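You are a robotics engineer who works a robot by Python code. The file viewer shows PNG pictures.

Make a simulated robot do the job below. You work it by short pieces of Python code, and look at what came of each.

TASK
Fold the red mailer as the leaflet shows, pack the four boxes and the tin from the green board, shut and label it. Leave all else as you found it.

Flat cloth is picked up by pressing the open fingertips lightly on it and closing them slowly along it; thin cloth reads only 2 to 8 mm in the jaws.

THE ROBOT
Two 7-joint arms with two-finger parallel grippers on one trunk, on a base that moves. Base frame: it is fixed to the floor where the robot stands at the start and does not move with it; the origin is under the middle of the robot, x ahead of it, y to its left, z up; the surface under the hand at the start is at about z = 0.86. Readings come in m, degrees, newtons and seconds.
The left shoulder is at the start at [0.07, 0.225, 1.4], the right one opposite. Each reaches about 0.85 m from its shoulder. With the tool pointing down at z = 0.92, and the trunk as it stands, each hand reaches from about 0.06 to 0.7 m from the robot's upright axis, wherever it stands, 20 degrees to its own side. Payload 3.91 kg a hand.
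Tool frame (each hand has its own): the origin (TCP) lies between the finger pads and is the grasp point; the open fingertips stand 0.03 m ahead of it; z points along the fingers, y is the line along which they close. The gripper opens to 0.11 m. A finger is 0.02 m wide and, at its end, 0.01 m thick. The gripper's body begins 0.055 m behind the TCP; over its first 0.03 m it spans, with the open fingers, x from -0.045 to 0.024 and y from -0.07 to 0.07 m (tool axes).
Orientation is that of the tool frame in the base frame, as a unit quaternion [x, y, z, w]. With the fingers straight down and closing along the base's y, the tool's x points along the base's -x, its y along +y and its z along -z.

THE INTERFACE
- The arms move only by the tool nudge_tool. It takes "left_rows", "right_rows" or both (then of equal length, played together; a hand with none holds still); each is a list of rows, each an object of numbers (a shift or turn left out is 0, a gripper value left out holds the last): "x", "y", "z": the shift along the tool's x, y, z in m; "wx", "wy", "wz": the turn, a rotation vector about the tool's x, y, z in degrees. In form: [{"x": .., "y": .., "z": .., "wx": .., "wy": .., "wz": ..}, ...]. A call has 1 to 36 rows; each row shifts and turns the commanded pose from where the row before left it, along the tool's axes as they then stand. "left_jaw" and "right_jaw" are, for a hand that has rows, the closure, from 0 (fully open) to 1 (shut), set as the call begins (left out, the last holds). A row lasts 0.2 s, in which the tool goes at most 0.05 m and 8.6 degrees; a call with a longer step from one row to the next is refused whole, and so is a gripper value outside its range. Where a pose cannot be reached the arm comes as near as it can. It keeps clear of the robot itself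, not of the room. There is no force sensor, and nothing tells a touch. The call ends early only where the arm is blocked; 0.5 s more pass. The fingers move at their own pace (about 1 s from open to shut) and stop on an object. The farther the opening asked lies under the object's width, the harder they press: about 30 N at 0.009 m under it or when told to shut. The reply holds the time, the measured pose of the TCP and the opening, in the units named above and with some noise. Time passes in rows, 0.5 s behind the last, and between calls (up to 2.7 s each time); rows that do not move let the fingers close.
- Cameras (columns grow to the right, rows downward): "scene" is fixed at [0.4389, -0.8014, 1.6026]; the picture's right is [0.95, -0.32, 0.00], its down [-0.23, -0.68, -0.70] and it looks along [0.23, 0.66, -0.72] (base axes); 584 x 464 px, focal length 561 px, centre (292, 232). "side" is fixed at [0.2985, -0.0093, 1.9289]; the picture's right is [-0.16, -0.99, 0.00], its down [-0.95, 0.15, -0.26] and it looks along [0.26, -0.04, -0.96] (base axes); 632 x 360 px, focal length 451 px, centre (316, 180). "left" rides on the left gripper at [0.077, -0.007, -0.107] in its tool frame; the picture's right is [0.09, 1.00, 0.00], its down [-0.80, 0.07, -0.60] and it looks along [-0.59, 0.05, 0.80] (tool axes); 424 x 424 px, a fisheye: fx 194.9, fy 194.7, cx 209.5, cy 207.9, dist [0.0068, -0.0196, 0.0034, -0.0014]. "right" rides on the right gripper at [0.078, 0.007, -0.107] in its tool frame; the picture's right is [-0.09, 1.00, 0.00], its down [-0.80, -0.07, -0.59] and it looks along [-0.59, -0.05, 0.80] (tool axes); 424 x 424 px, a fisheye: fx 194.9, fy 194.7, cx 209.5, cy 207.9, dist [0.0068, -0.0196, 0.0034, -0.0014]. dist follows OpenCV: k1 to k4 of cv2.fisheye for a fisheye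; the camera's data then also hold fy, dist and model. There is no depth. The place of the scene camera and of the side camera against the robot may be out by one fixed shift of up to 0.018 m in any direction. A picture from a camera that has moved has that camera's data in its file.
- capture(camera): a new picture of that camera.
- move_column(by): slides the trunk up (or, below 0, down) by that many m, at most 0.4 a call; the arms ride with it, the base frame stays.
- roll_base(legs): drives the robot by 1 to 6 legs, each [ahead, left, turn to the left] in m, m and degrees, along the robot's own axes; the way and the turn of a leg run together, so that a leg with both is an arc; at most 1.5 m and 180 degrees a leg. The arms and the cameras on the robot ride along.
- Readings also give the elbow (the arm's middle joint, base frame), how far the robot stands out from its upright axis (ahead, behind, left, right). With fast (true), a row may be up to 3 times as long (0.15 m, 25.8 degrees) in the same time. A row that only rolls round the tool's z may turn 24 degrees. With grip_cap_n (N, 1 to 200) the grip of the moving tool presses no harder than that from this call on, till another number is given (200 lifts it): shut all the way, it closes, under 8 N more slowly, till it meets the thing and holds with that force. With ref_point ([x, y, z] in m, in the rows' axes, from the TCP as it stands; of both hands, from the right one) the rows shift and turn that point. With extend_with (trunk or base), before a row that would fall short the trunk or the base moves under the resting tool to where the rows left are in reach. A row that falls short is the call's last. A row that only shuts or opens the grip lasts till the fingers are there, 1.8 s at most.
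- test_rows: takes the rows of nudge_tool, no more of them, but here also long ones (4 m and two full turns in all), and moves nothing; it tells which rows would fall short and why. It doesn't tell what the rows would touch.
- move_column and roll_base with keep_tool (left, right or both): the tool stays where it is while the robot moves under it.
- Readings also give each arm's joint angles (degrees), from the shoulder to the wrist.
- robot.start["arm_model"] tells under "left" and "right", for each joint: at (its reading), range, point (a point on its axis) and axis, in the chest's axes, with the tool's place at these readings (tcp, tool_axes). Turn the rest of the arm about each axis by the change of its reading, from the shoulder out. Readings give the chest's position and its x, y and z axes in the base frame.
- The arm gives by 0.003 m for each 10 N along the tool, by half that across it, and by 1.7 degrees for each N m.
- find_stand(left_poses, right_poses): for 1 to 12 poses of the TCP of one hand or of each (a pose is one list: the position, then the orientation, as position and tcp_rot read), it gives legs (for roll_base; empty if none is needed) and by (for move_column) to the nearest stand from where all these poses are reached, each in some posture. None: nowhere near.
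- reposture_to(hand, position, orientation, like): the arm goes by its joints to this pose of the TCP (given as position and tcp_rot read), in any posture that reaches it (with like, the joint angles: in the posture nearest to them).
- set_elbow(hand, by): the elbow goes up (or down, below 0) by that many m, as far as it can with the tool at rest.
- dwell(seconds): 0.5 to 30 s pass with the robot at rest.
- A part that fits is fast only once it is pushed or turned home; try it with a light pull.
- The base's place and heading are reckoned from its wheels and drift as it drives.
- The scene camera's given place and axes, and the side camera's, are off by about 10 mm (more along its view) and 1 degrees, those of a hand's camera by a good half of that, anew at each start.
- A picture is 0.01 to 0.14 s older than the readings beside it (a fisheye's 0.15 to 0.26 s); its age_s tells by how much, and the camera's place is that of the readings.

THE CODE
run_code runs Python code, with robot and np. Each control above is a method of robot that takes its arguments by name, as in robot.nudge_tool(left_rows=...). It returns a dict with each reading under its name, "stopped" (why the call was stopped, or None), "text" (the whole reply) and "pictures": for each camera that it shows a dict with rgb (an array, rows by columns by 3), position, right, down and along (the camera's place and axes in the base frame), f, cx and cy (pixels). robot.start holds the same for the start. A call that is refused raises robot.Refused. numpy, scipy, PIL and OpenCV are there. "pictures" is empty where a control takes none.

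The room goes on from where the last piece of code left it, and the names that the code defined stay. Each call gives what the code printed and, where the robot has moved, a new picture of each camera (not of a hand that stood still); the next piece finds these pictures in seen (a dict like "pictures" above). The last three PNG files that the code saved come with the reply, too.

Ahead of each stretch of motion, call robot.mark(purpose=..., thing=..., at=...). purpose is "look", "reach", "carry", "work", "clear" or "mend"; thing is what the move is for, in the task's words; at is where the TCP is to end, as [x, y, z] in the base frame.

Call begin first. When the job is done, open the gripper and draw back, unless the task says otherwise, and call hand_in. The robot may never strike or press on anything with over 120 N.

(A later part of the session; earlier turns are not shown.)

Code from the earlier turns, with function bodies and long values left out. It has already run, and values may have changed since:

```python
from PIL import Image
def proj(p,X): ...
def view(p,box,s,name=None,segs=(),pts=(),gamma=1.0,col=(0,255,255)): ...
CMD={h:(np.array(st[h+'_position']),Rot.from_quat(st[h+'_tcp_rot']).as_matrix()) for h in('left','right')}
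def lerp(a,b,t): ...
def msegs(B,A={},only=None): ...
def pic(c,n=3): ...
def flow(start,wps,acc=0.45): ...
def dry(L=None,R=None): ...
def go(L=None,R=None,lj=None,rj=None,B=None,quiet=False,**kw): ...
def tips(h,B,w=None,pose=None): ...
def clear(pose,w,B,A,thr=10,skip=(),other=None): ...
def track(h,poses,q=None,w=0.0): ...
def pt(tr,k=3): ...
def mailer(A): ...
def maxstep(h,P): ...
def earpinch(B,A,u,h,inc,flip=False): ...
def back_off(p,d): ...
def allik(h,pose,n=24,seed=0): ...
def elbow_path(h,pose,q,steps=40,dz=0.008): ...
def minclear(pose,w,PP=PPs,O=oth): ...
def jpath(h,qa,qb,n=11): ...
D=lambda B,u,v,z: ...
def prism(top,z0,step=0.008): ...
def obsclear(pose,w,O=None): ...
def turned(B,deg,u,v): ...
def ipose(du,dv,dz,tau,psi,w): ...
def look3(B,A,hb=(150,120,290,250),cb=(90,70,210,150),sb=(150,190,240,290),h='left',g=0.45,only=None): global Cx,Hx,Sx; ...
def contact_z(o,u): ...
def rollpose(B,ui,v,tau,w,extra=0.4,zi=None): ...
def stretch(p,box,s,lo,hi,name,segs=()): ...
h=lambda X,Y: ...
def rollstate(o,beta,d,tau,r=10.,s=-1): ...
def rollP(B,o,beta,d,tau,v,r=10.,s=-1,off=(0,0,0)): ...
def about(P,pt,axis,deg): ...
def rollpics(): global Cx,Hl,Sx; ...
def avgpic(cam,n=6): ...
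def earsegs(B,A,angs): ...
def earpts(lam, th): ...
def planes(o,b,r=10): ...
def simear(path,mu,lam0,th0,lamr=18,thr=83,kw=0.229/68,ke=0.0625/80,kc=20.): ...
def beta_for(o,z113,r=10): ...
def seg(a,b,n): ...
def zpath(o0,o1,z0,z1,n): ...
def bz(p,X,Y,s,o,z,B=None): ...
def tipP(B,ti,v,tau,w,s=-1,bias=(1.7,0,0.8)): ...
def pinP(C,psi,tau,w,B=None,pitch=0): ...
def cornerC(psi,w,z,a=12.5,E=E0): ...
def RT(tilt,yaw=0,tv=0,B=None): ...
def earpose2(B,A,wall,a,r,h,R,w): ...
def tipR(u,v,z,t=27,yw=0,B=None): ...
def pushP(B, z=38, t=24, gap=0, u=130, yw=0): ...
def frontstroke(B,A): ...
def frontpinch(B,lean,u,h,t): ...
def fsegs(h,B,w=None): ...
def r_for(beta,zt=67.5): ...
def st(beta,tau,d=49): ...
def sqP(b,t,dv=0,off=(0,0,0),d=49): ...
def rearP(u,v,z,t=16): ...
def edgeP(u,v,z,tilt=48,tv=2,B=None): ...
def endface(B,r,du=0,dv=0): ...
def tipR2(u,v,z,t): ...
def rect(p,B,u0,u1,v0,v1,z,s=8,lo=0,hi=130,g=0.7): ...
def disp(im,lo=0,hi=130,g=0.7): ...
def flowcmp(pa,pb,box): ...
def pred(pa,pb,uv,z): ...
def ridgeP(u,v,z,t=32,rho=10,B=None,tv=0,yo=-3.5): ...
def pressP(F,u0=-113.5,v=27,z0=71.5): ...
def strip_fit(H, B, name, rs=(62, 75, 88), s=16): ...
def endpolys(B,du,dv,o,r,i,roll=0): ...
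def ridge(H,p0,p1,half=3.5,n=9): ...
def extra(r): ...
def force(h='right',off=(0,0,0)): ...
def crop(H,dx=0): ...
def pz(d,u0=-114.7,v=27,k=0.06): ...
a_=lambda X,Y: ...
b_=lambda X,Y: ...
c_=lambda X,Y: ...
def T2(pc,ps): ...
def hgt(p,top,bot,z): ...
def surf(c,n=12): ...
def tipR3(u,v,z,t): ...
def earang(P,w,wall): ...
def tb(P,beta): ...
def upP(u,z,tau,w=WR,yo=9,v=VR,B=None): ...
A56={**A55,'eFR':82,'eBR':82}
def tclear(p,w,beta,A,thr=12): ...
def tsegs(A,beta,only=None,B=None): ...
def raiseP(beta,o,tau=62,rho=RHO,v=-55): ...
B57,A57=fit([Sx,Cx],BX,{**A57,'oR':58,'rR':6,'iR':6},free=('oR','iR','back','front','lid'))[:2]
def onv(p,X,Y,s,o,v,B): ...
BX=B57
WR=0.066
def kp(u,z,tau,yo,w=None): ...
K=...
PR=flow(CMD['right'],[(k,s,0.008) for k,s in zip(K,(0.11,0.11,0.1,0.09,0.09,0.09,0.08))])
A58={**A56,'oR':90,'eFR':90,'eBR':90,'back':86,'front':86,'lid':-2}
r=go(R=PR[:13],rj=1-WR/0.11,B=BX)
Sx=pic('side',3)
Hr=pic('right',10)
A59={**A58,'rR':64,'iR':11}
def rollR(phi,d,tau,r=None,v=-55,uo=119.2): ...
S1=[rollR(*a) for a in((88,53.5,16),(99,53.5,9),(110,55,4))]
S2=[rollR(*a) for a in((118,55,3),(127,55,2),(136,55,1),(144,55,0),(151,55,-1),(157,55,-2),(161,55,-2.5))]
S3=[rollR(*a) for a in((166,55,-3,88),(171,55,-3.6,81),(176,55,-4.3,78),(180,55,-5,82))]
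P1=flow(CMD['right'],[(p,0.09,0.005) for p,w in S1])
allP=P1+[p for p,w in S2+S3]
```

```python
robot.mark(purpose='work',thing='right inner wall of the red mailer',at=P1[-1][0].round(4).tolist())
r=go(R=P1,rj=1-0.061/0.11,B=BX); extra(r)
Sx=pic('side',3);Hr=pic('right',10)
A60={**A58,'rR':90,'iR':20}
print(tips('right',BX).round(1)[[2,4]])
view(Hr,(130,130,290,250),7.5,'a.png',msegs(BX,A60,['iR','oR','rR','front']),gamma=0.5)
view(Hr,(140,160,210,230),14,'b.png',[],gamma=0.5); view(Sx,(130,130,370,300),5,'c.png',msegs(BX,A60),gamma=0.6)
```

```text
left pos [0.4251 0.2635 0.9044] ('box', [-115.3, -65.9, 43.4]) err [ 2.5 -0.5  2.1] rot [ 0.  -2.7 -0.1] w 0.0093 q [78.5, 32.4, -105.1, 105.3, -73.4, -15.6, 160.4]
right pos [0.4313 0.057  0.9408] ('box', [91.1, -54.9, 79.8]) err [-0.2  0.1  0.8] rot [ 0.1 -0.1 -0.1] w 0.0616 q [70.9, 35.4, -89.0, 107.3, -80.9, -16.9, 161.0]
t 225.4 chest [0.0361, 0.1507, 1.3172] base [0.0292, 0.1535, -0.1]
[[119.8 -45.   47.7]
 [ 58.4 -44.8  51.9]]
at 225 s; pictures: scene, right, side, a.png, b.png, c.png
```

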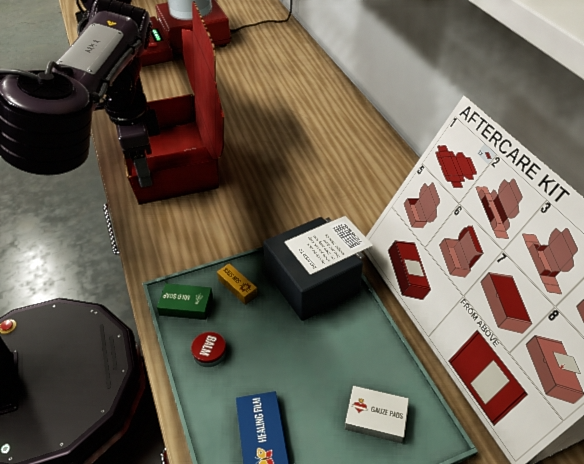

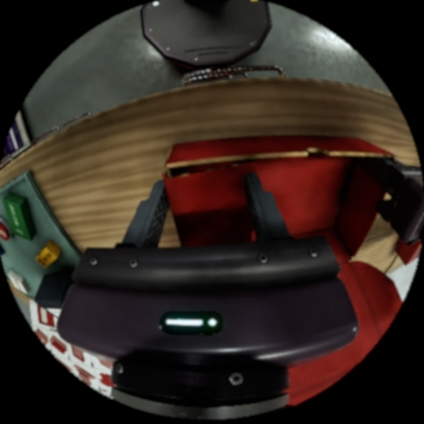

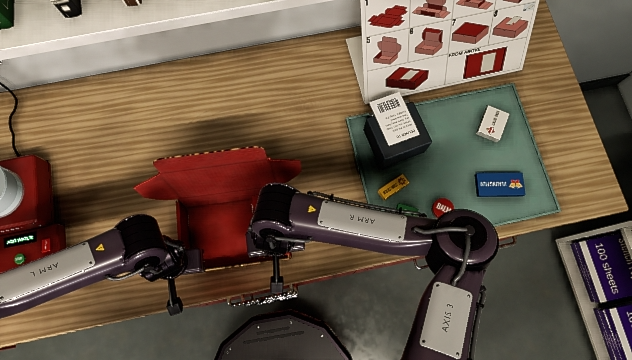

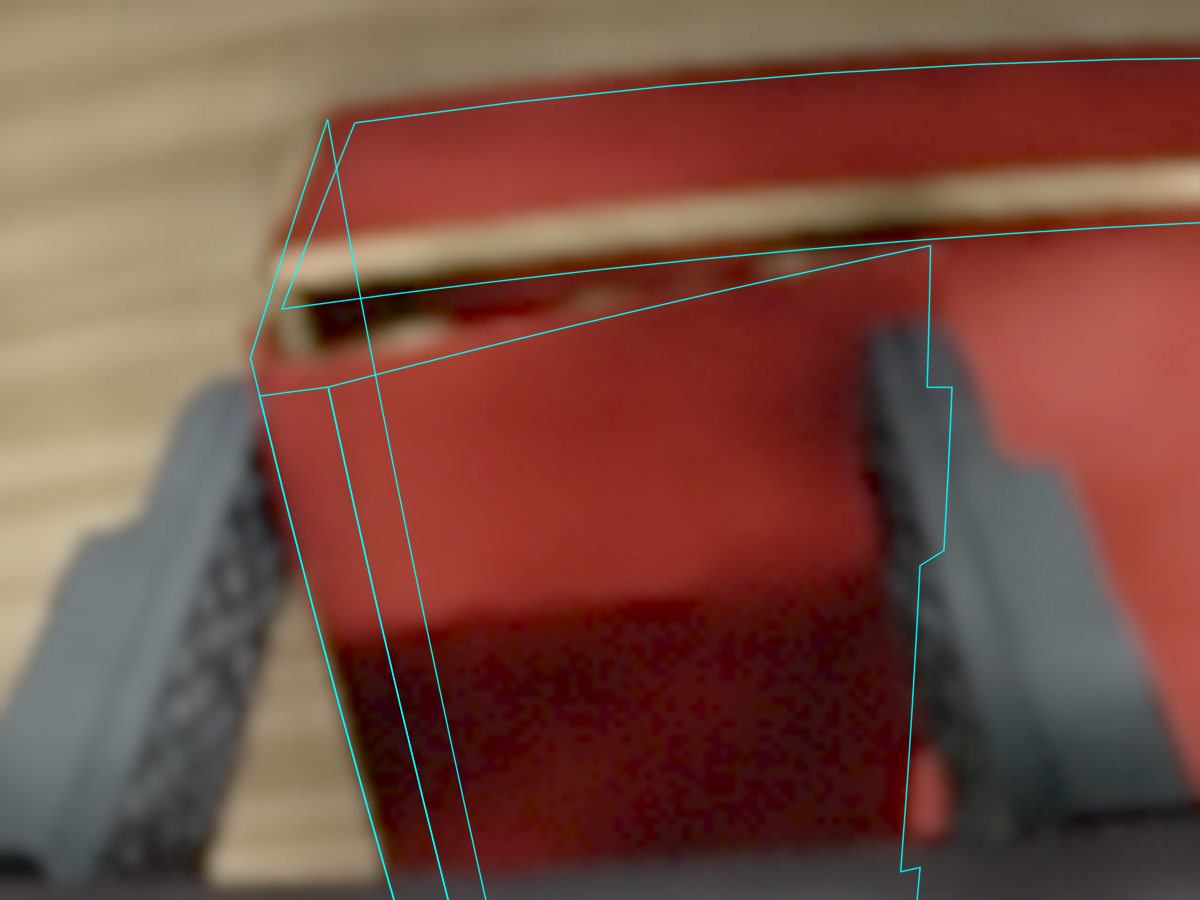

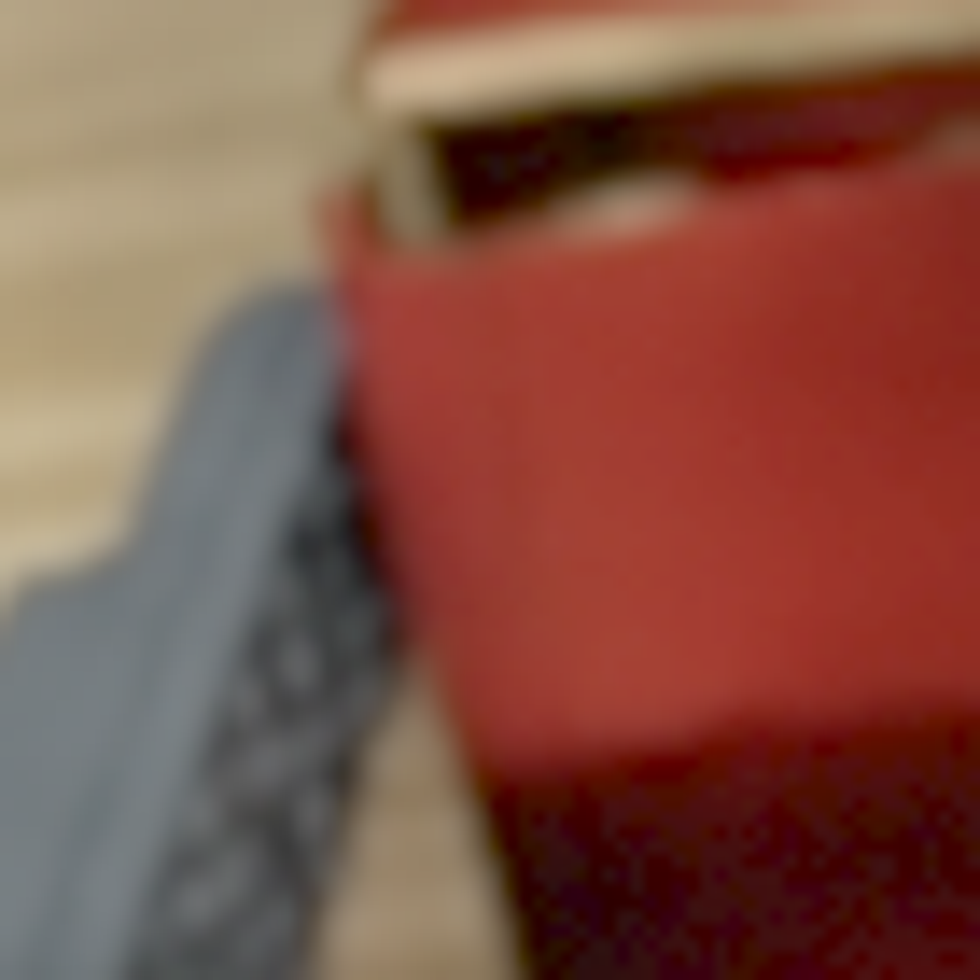

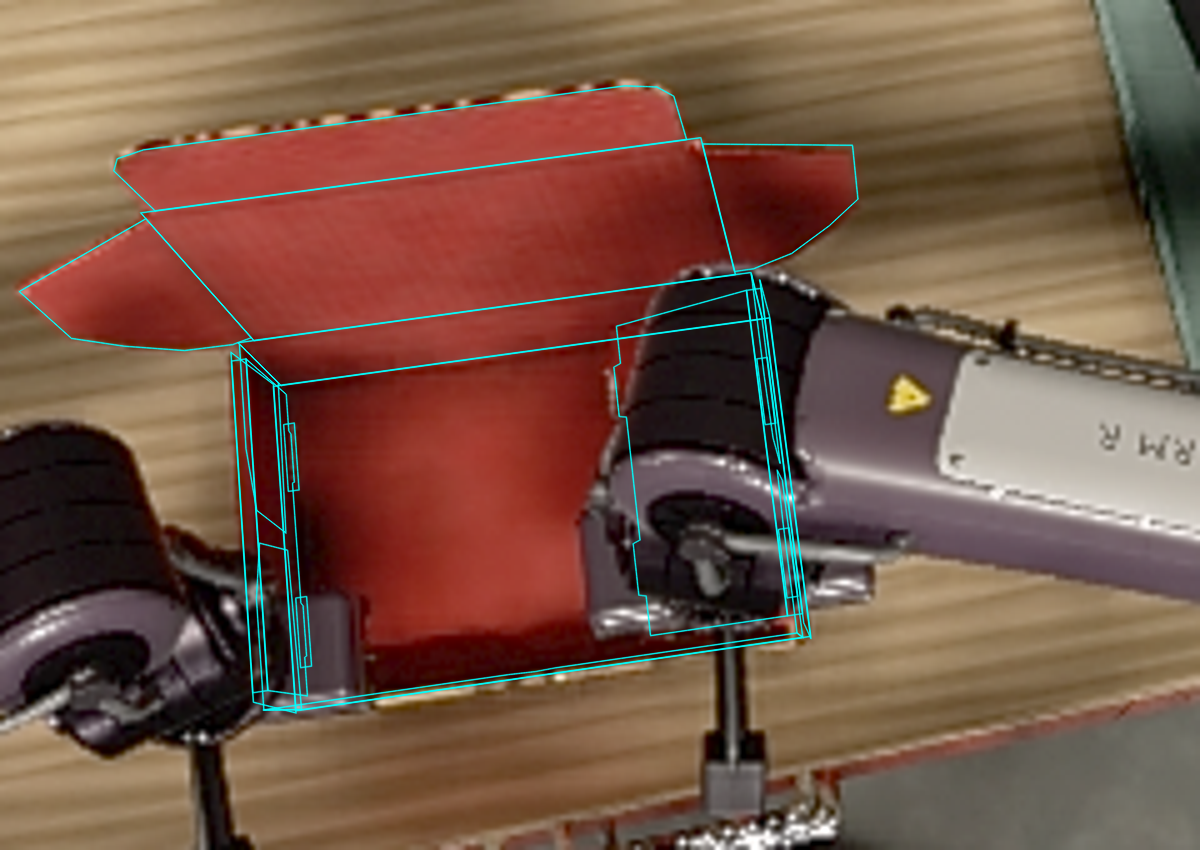

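```python
P2=[lerp(CMD['right'],S2[0][0],0.15),lerp(CMD['right'],S2[0][0],0.5)]+[p for p,w in S2]
print(dry(R=P2))
robot.mark(purpose='work',thing='right inner wall of the red mailer',at=P2[-1][0].round(4).tolist())
r=go(R=P2,rj=1.0,B=BX,grip_cap_n=9); extra(r)
Sx=pic('side',3);Hr=pic('right',10)
A61={**A58,'rR':90,'iR':71}
print(tips('right',BX).round(1)[[2,4]])
view(Hr,(150,140,270,250),10,'a.png',msegs(BX,A61,['iR','oR','rR','front']),gamma=0.45)
view(Hr,(150,140,270,250),10,'b.png',[],gamma=0.45); view(Sx,(130,130,370,300),5,'c.png',msegs(BX,A61),gamma=0.6)
```

```text
every row is in reach
left pos [0.4256 0.2641 0.9064] ('box', [-115.8, -65.5, 45.4]) err [ 1.9 -0.1  4.1] rot [ 0.  -2.6 -0.2] w 0.0093 q [78.1, 32.2, -105.5, 104.7, -72.8, -15.9, 160.0]
right pos [0.4325 0.0443 0.9089] ('box', [103.8, -53.5, 47.9]) err [-1.7  1.5  0.4] rot [-0.2  0.1 -0.2] w 0.0376 q [77.3, 30.6, -103.4, 102.8, -75.3, -15.8, 163.2]
t 227.6 chest [0.0358, 0.1524, 1.3215] base [0.0292, 0.1535, -0.1]
[[123.8 -43.6  18.7]
 [ 86.3 -43.5  17.2]]
at 228 s; pictures: scene, right, side, a.png, b.png, c.png
```

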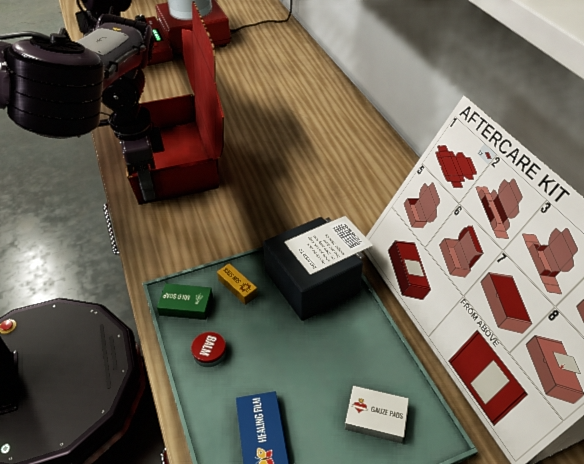

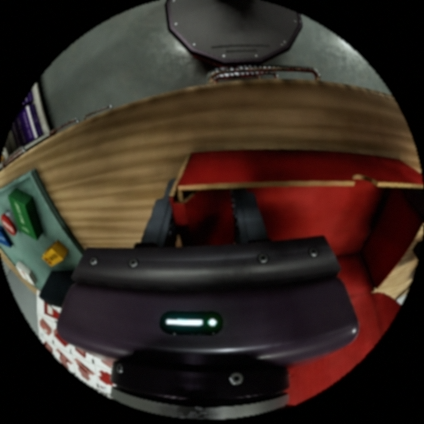

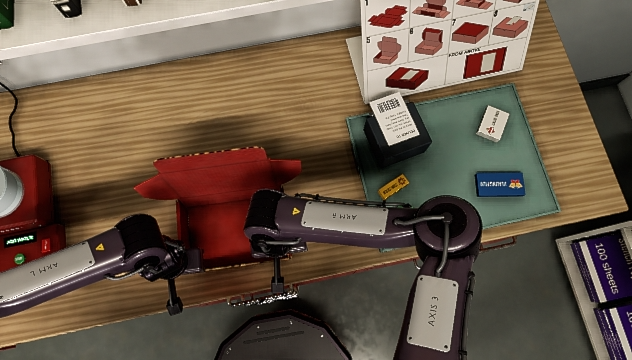

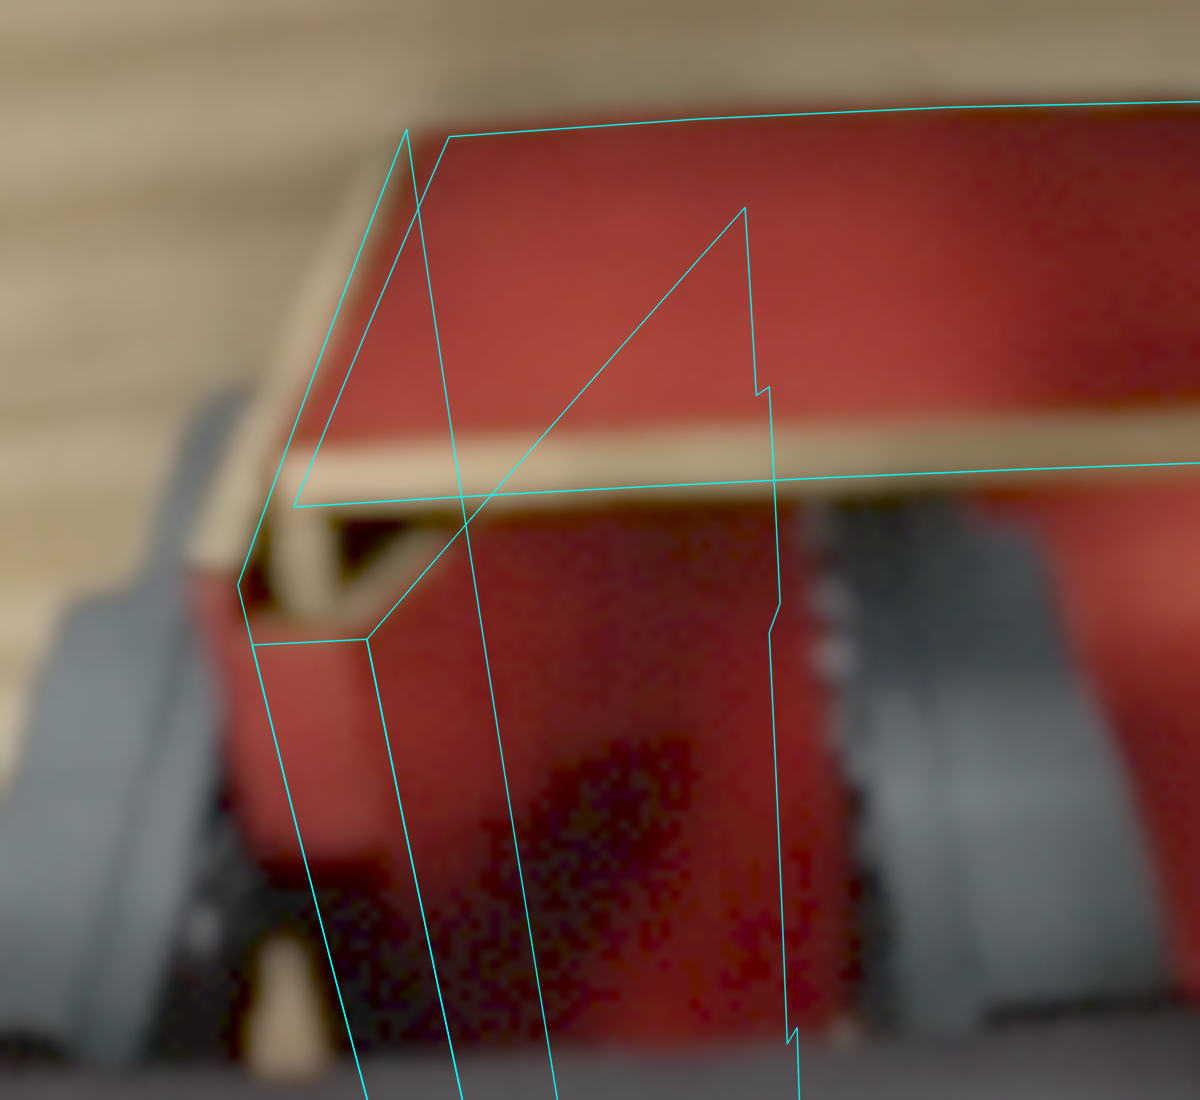

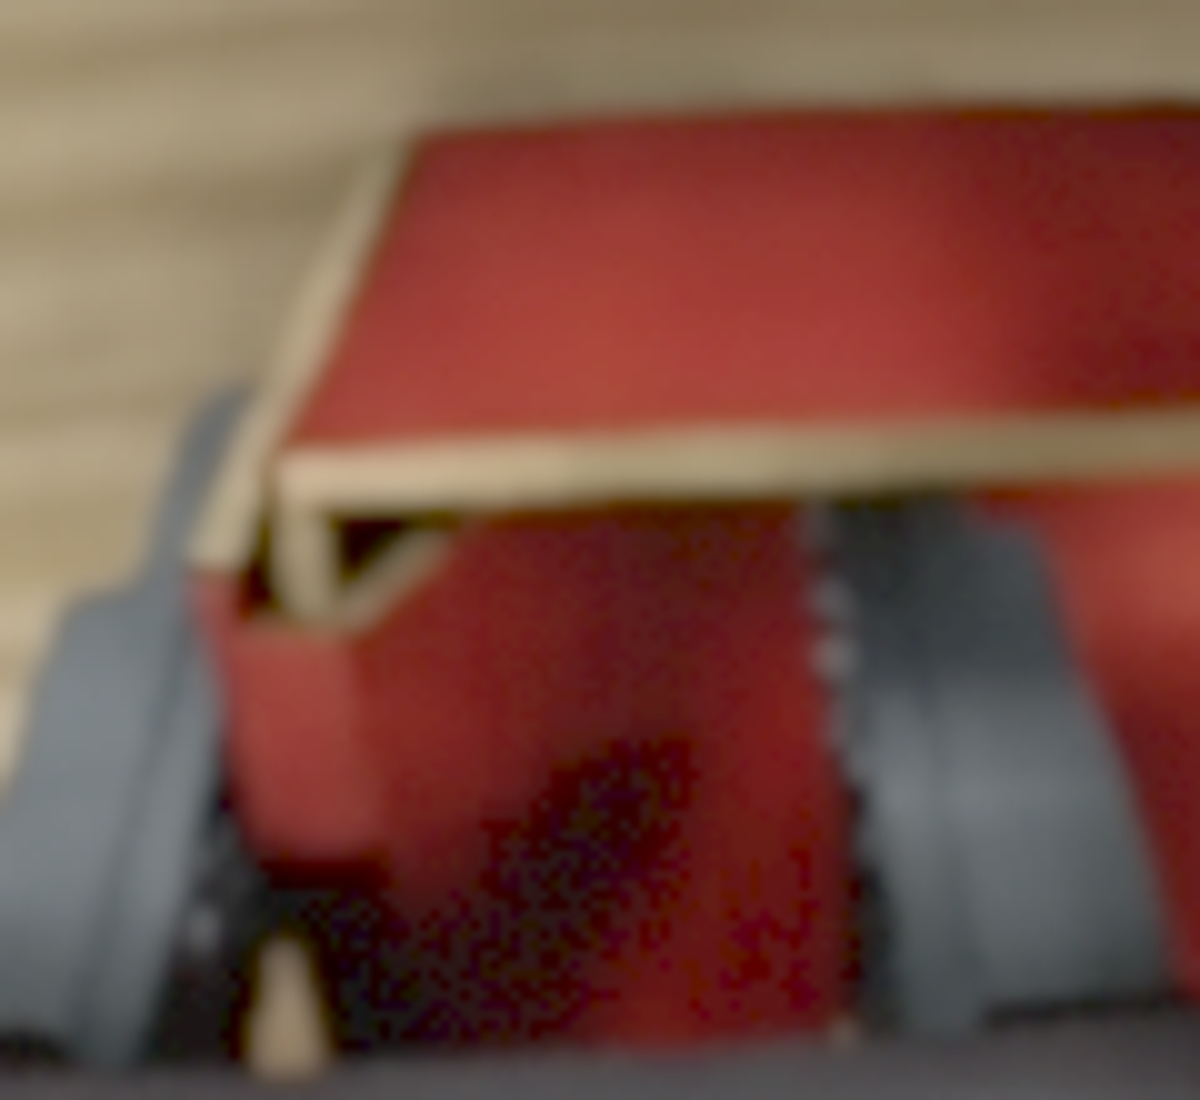

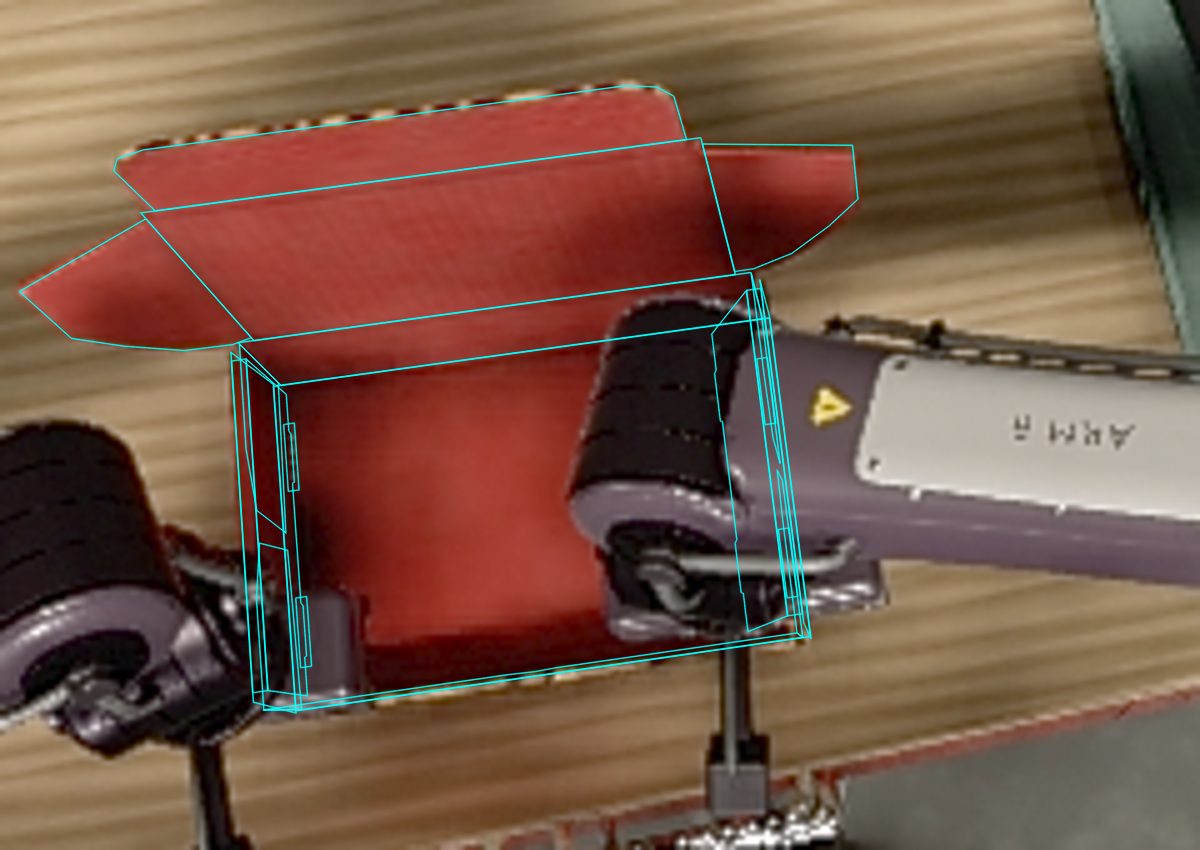

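```python
print(len(S3))
for p,w in S3: print(np.round(BX.inv(p[0]),1) if hasattr(BX,'inv') else p, w)
```

```text
4
[107.8 -55.   46.3] 25.21468985111838
[110.1 -55.   46. ] 21.03423970619841
[112.5 -55.   45.6] 16.896725660139012
[114.4 -55.   44.9] 13.860274828446771
at 228 s; pictures: none, as the robot has not moved
```

```python
print(A61)
Sx=pic('side');Cx=pic('scene');Hr=pic('right');Hl=pic('left')
view(Cx,(60,0,360,250),3,'a.png',gamma=0.7)
Image.fromarray(np.hstack([view(Hl,(0,0,424,424),1.8,gamma=0.7),view(Hr,(0,0,424,424),1.8,gamma=0.7)])).save('b.png')
view(Sx,(90,60,520,340),2.5,'c.png',gamma=0.7)
```

```text
{'back': 86, 'dL': 14, 'dR': np.float64(-0.30928879067719617), 'eBL': 90, 'eBR': 90, 'eFL': 90, 'front': 86, 'h': 0, 'iL': 92, 'lid': -2, 'oL': 90, 'pitch': 0.0, 'rL': 88, 'sl': 23.0, 'tau': 44.99999999999999, 'tuck': np.float64(3.8931228183652618), 'v': -22.0, 'eFR': 90, 'oR': 90, 'rR': 90, 'iR': 71}
at 228 s; pictures: a.png, b.png, c.png
```

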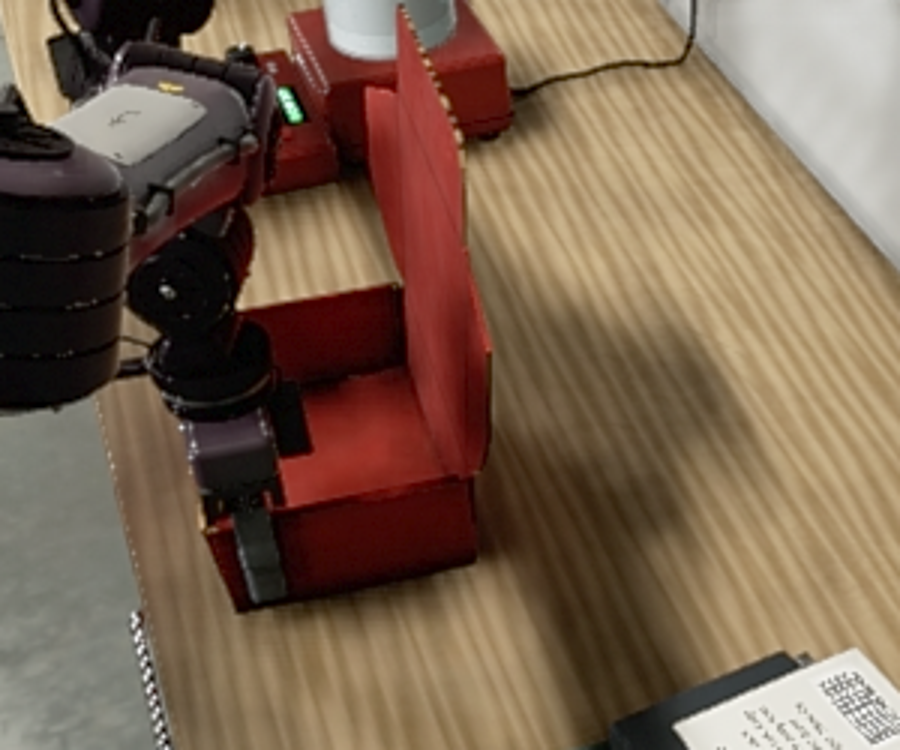

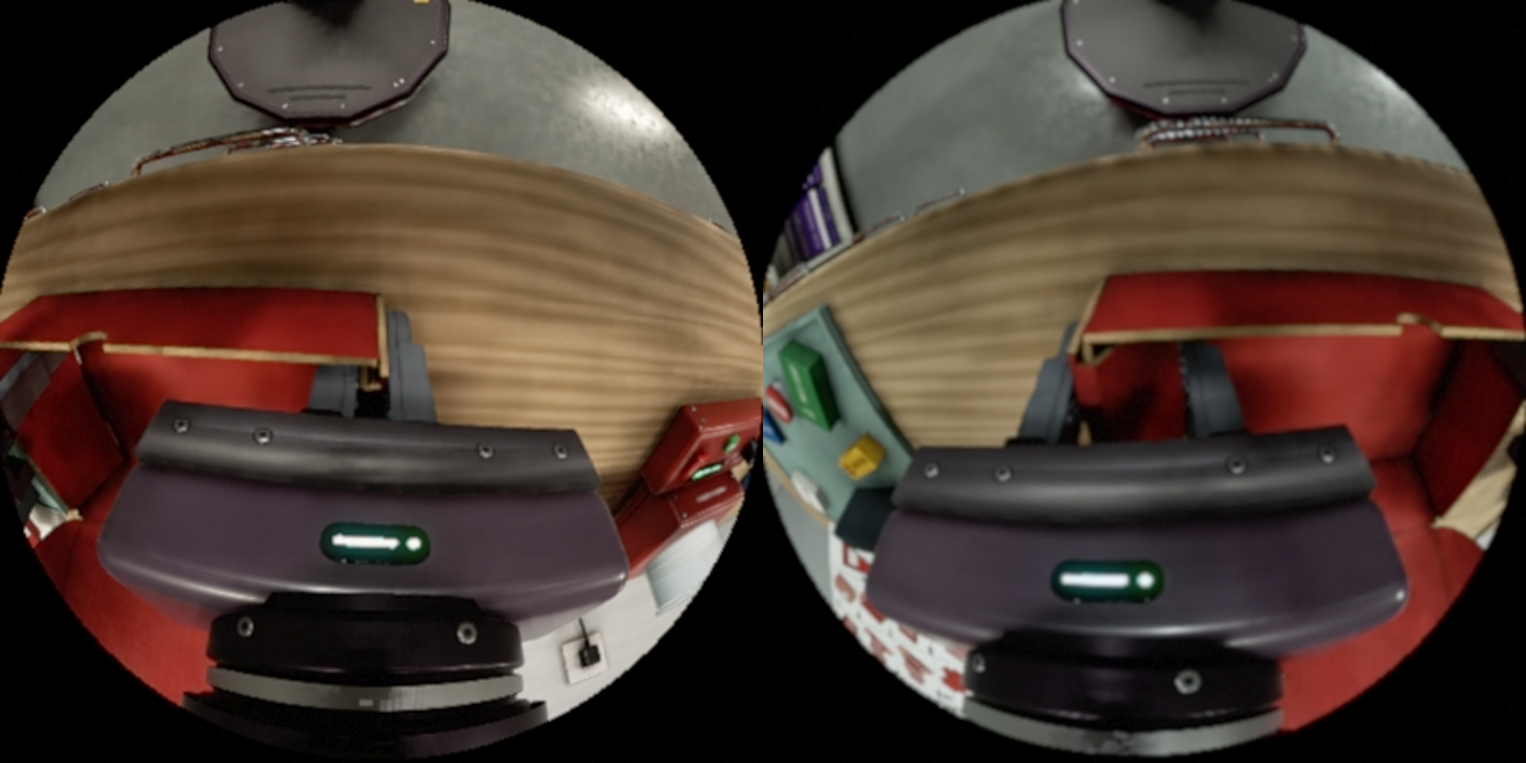

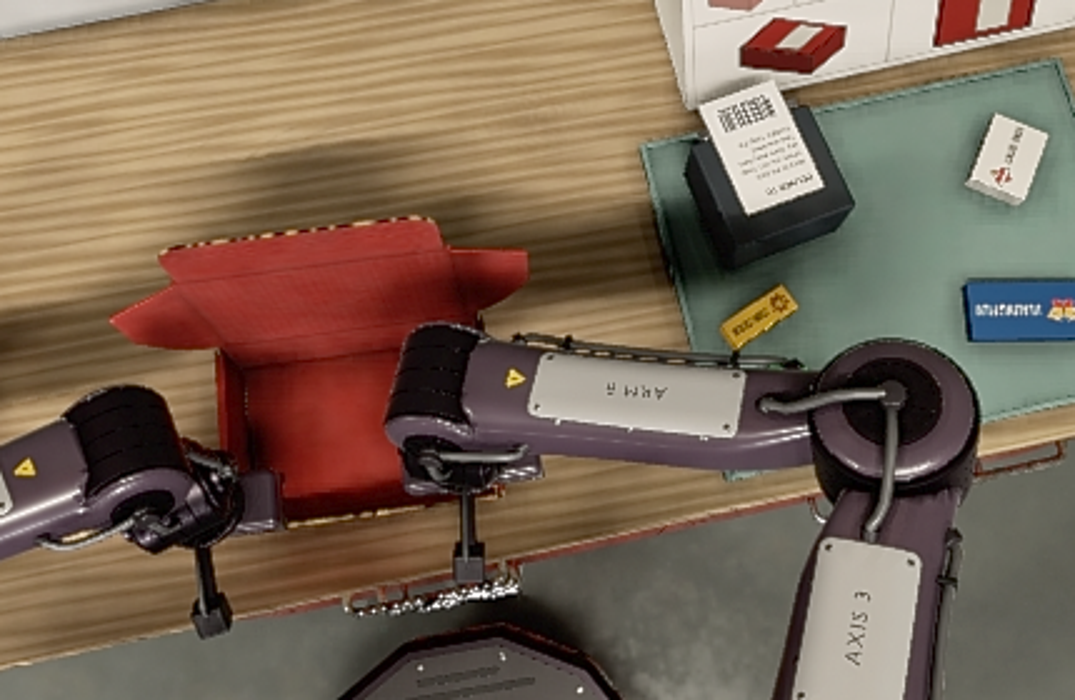

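```python
Rr=[p for p,w in S3]
print(dry(R=Rr))
robot.mark(purpose='work',thing='right inner wall of the red mailer',at=Rr[-1][0].round(4).tolist())
r=go(R=Rr,rj=1,B=BX,grip_cap_n=200)
print(force('right'),'|',force('left'))
Sx=pic('side');Cx=pic('scene');Hr=pic('right');Hl=pic('left')
view(Cx,(100,80,260,220),6,'a.png',gamma=0.6)
Image.fromarray(np.hstack([view(Hl,(0,140,212,290),4,gamma=0.55),view(Hr,(140,130,352,280),4,gamma=0.55)])).save('b.png')
```

```text
every row is in reach
left pos [0.4252 0.2637 0.9043] ('box', [-115.5, -65.8, 43.3]) err [ 2.3 -0.5  2. ] rot [-0.  -2.6 -0. ] w 0.0094 q [78.4, 32.5, -105.3, 105.0, -73.1, -15.7, 160.1]
right pos [0.4322 0.0346 0.9096] ('box', [113.4, -53.5, 48.6]) err [-0.9  1.5  3.7] rot [ 0.   2.4 -0.2] w 0.0101 q [81.5, 31.2, -108.0, 104.4, -72.5, -13.5, 164.1]
t 229.3 chest [0.0356, 0.1516, 1.3193] base [0.0292, 0.1534, -0.1]
along 12 N, across by twist 47 N, across defl 1.7 mm | along 7 N, across by twist 51 N, across defl 2.3 mm
at 229 s; pictures: scene, right, side, a.png, b.png
```

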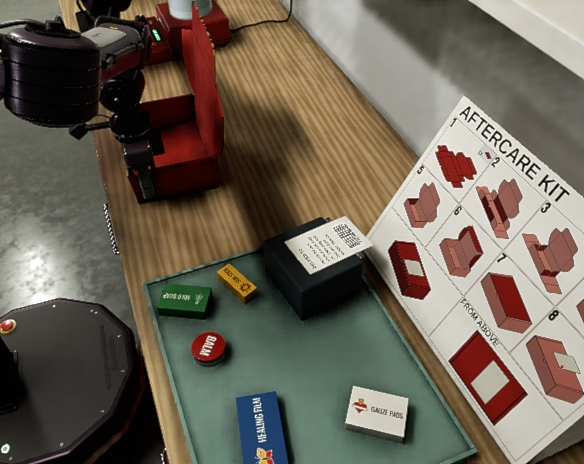

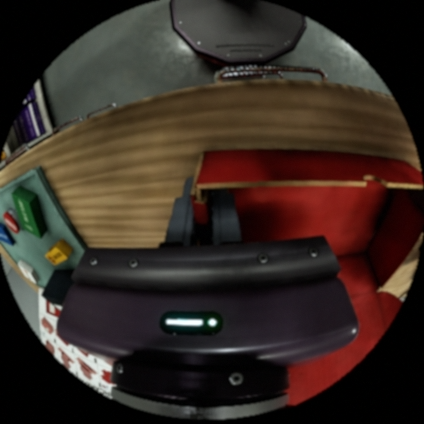

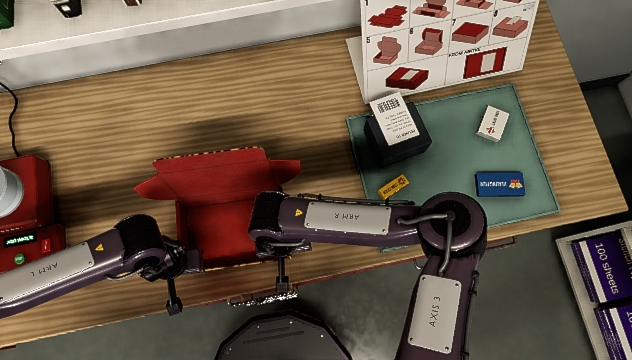

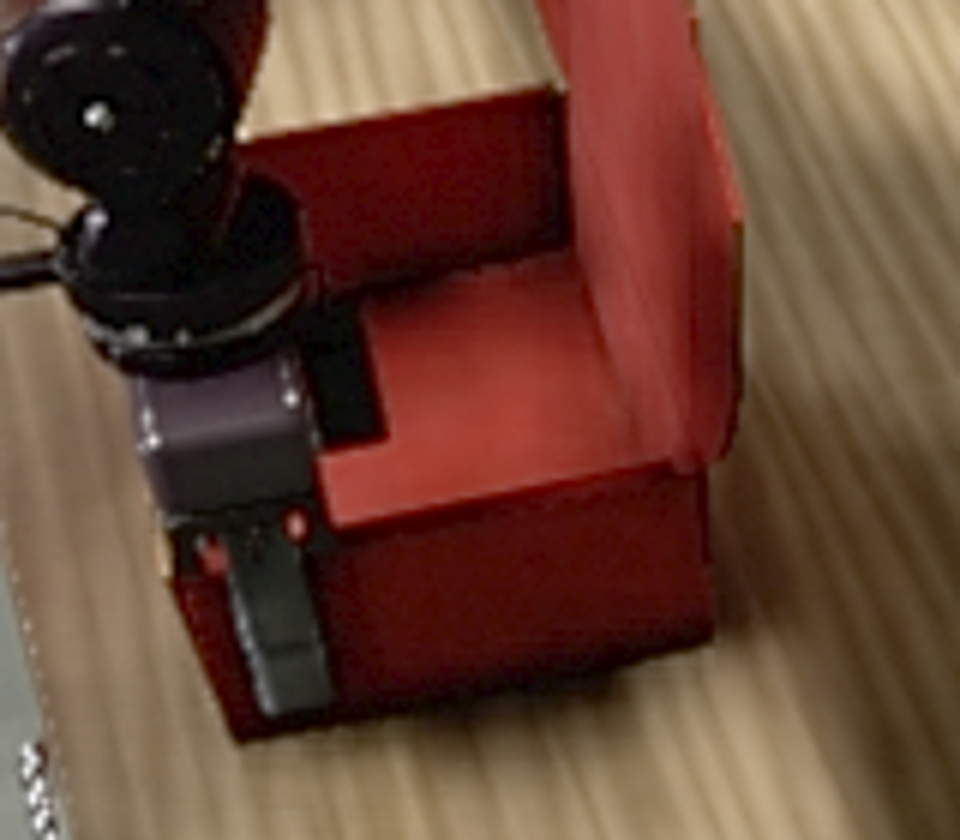

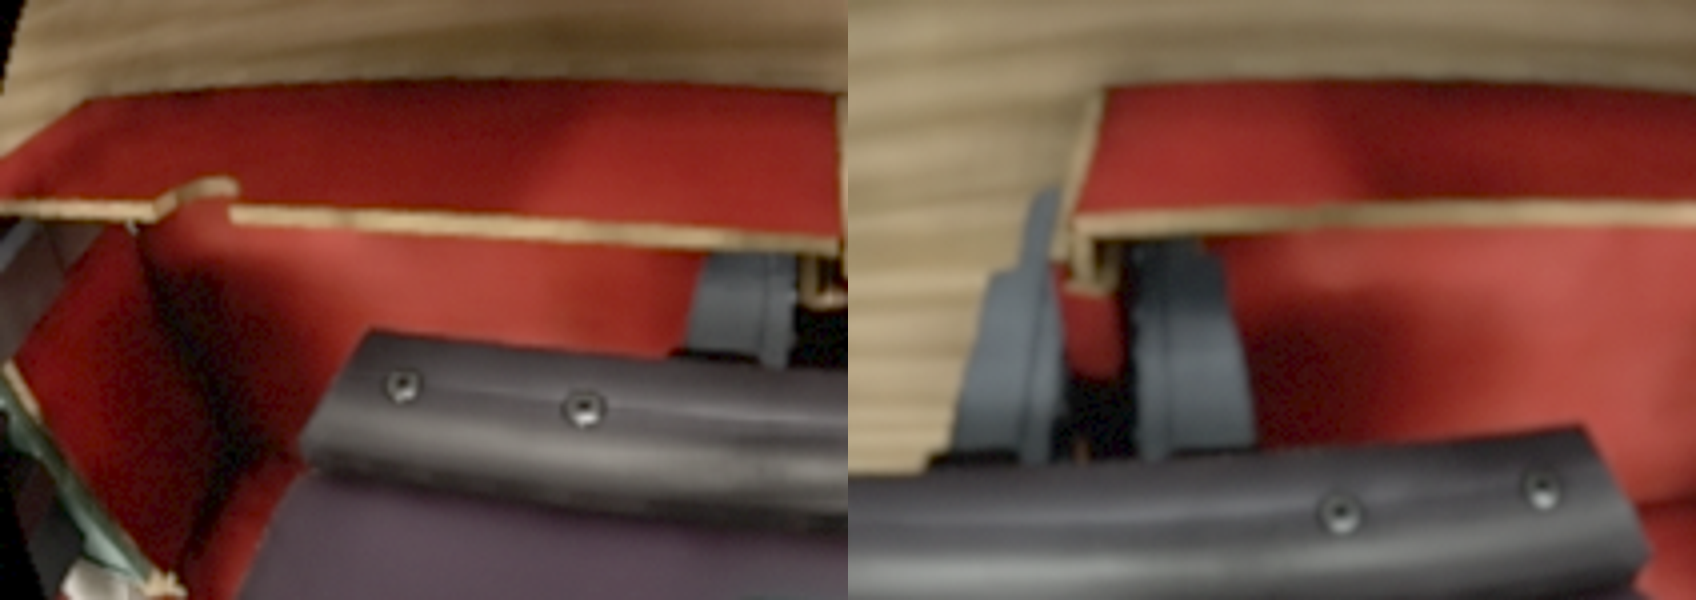

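```python
Hr=pic('right',8);Hl=pic('left',8);Cx=pic('scene',6);Sx=pic('side',6)
def cropS(H,s,B,dx=0,name=None):
    c=proj(H,B.p(118*s,-73,69)); b=(int(c[0])-18+dx,int(c[1])-16,int(c[0])+18+dx,int(c[1])+16); return stretch(H,b,18,0,170,name)
Image.fromarray(np.hstack([cropS(Hl,-1,BX),cropS(Hr,1,BX)])).save('a.png')
segs=[(BX.p(110,25,1.5),BX.p(110,57,1.5)),(BX.p(110,-25,1.5),BX.p(110,-57,1.5))]
A=stretch(Hl,(0,170,90,280),8,0,110,None)
print([proj(Hl,q).round(0) for sg in segs for q in sg])
segs2=[(BX.p(-110,25,1.5),BX.p(-110,57,1.5)),(BX.p(-110,-25,1.5),BX.p(-110,-57,1.5))]
print([proj(Hr,q).round(0) for sg in segs2 for q in sg])
Bm=stretch(Hr,(334,170,424,280),8,0,110,None)
Image.fromarray(np.hstack([A,Bm])).save('b.png')
stretch(Cx,(140,85,210,145),14,0,110,'c.png')
```

```text
[array([ 46., 229.]), array([ 54., 245.]), array([ 33., 201.]), array([ 25., 181.])]
[array([377., 226.]), array([368., 242.]), array([390., 196.]), array([398., 174.])]
at 229 s; pictures: a.png, b.png, c.png
```

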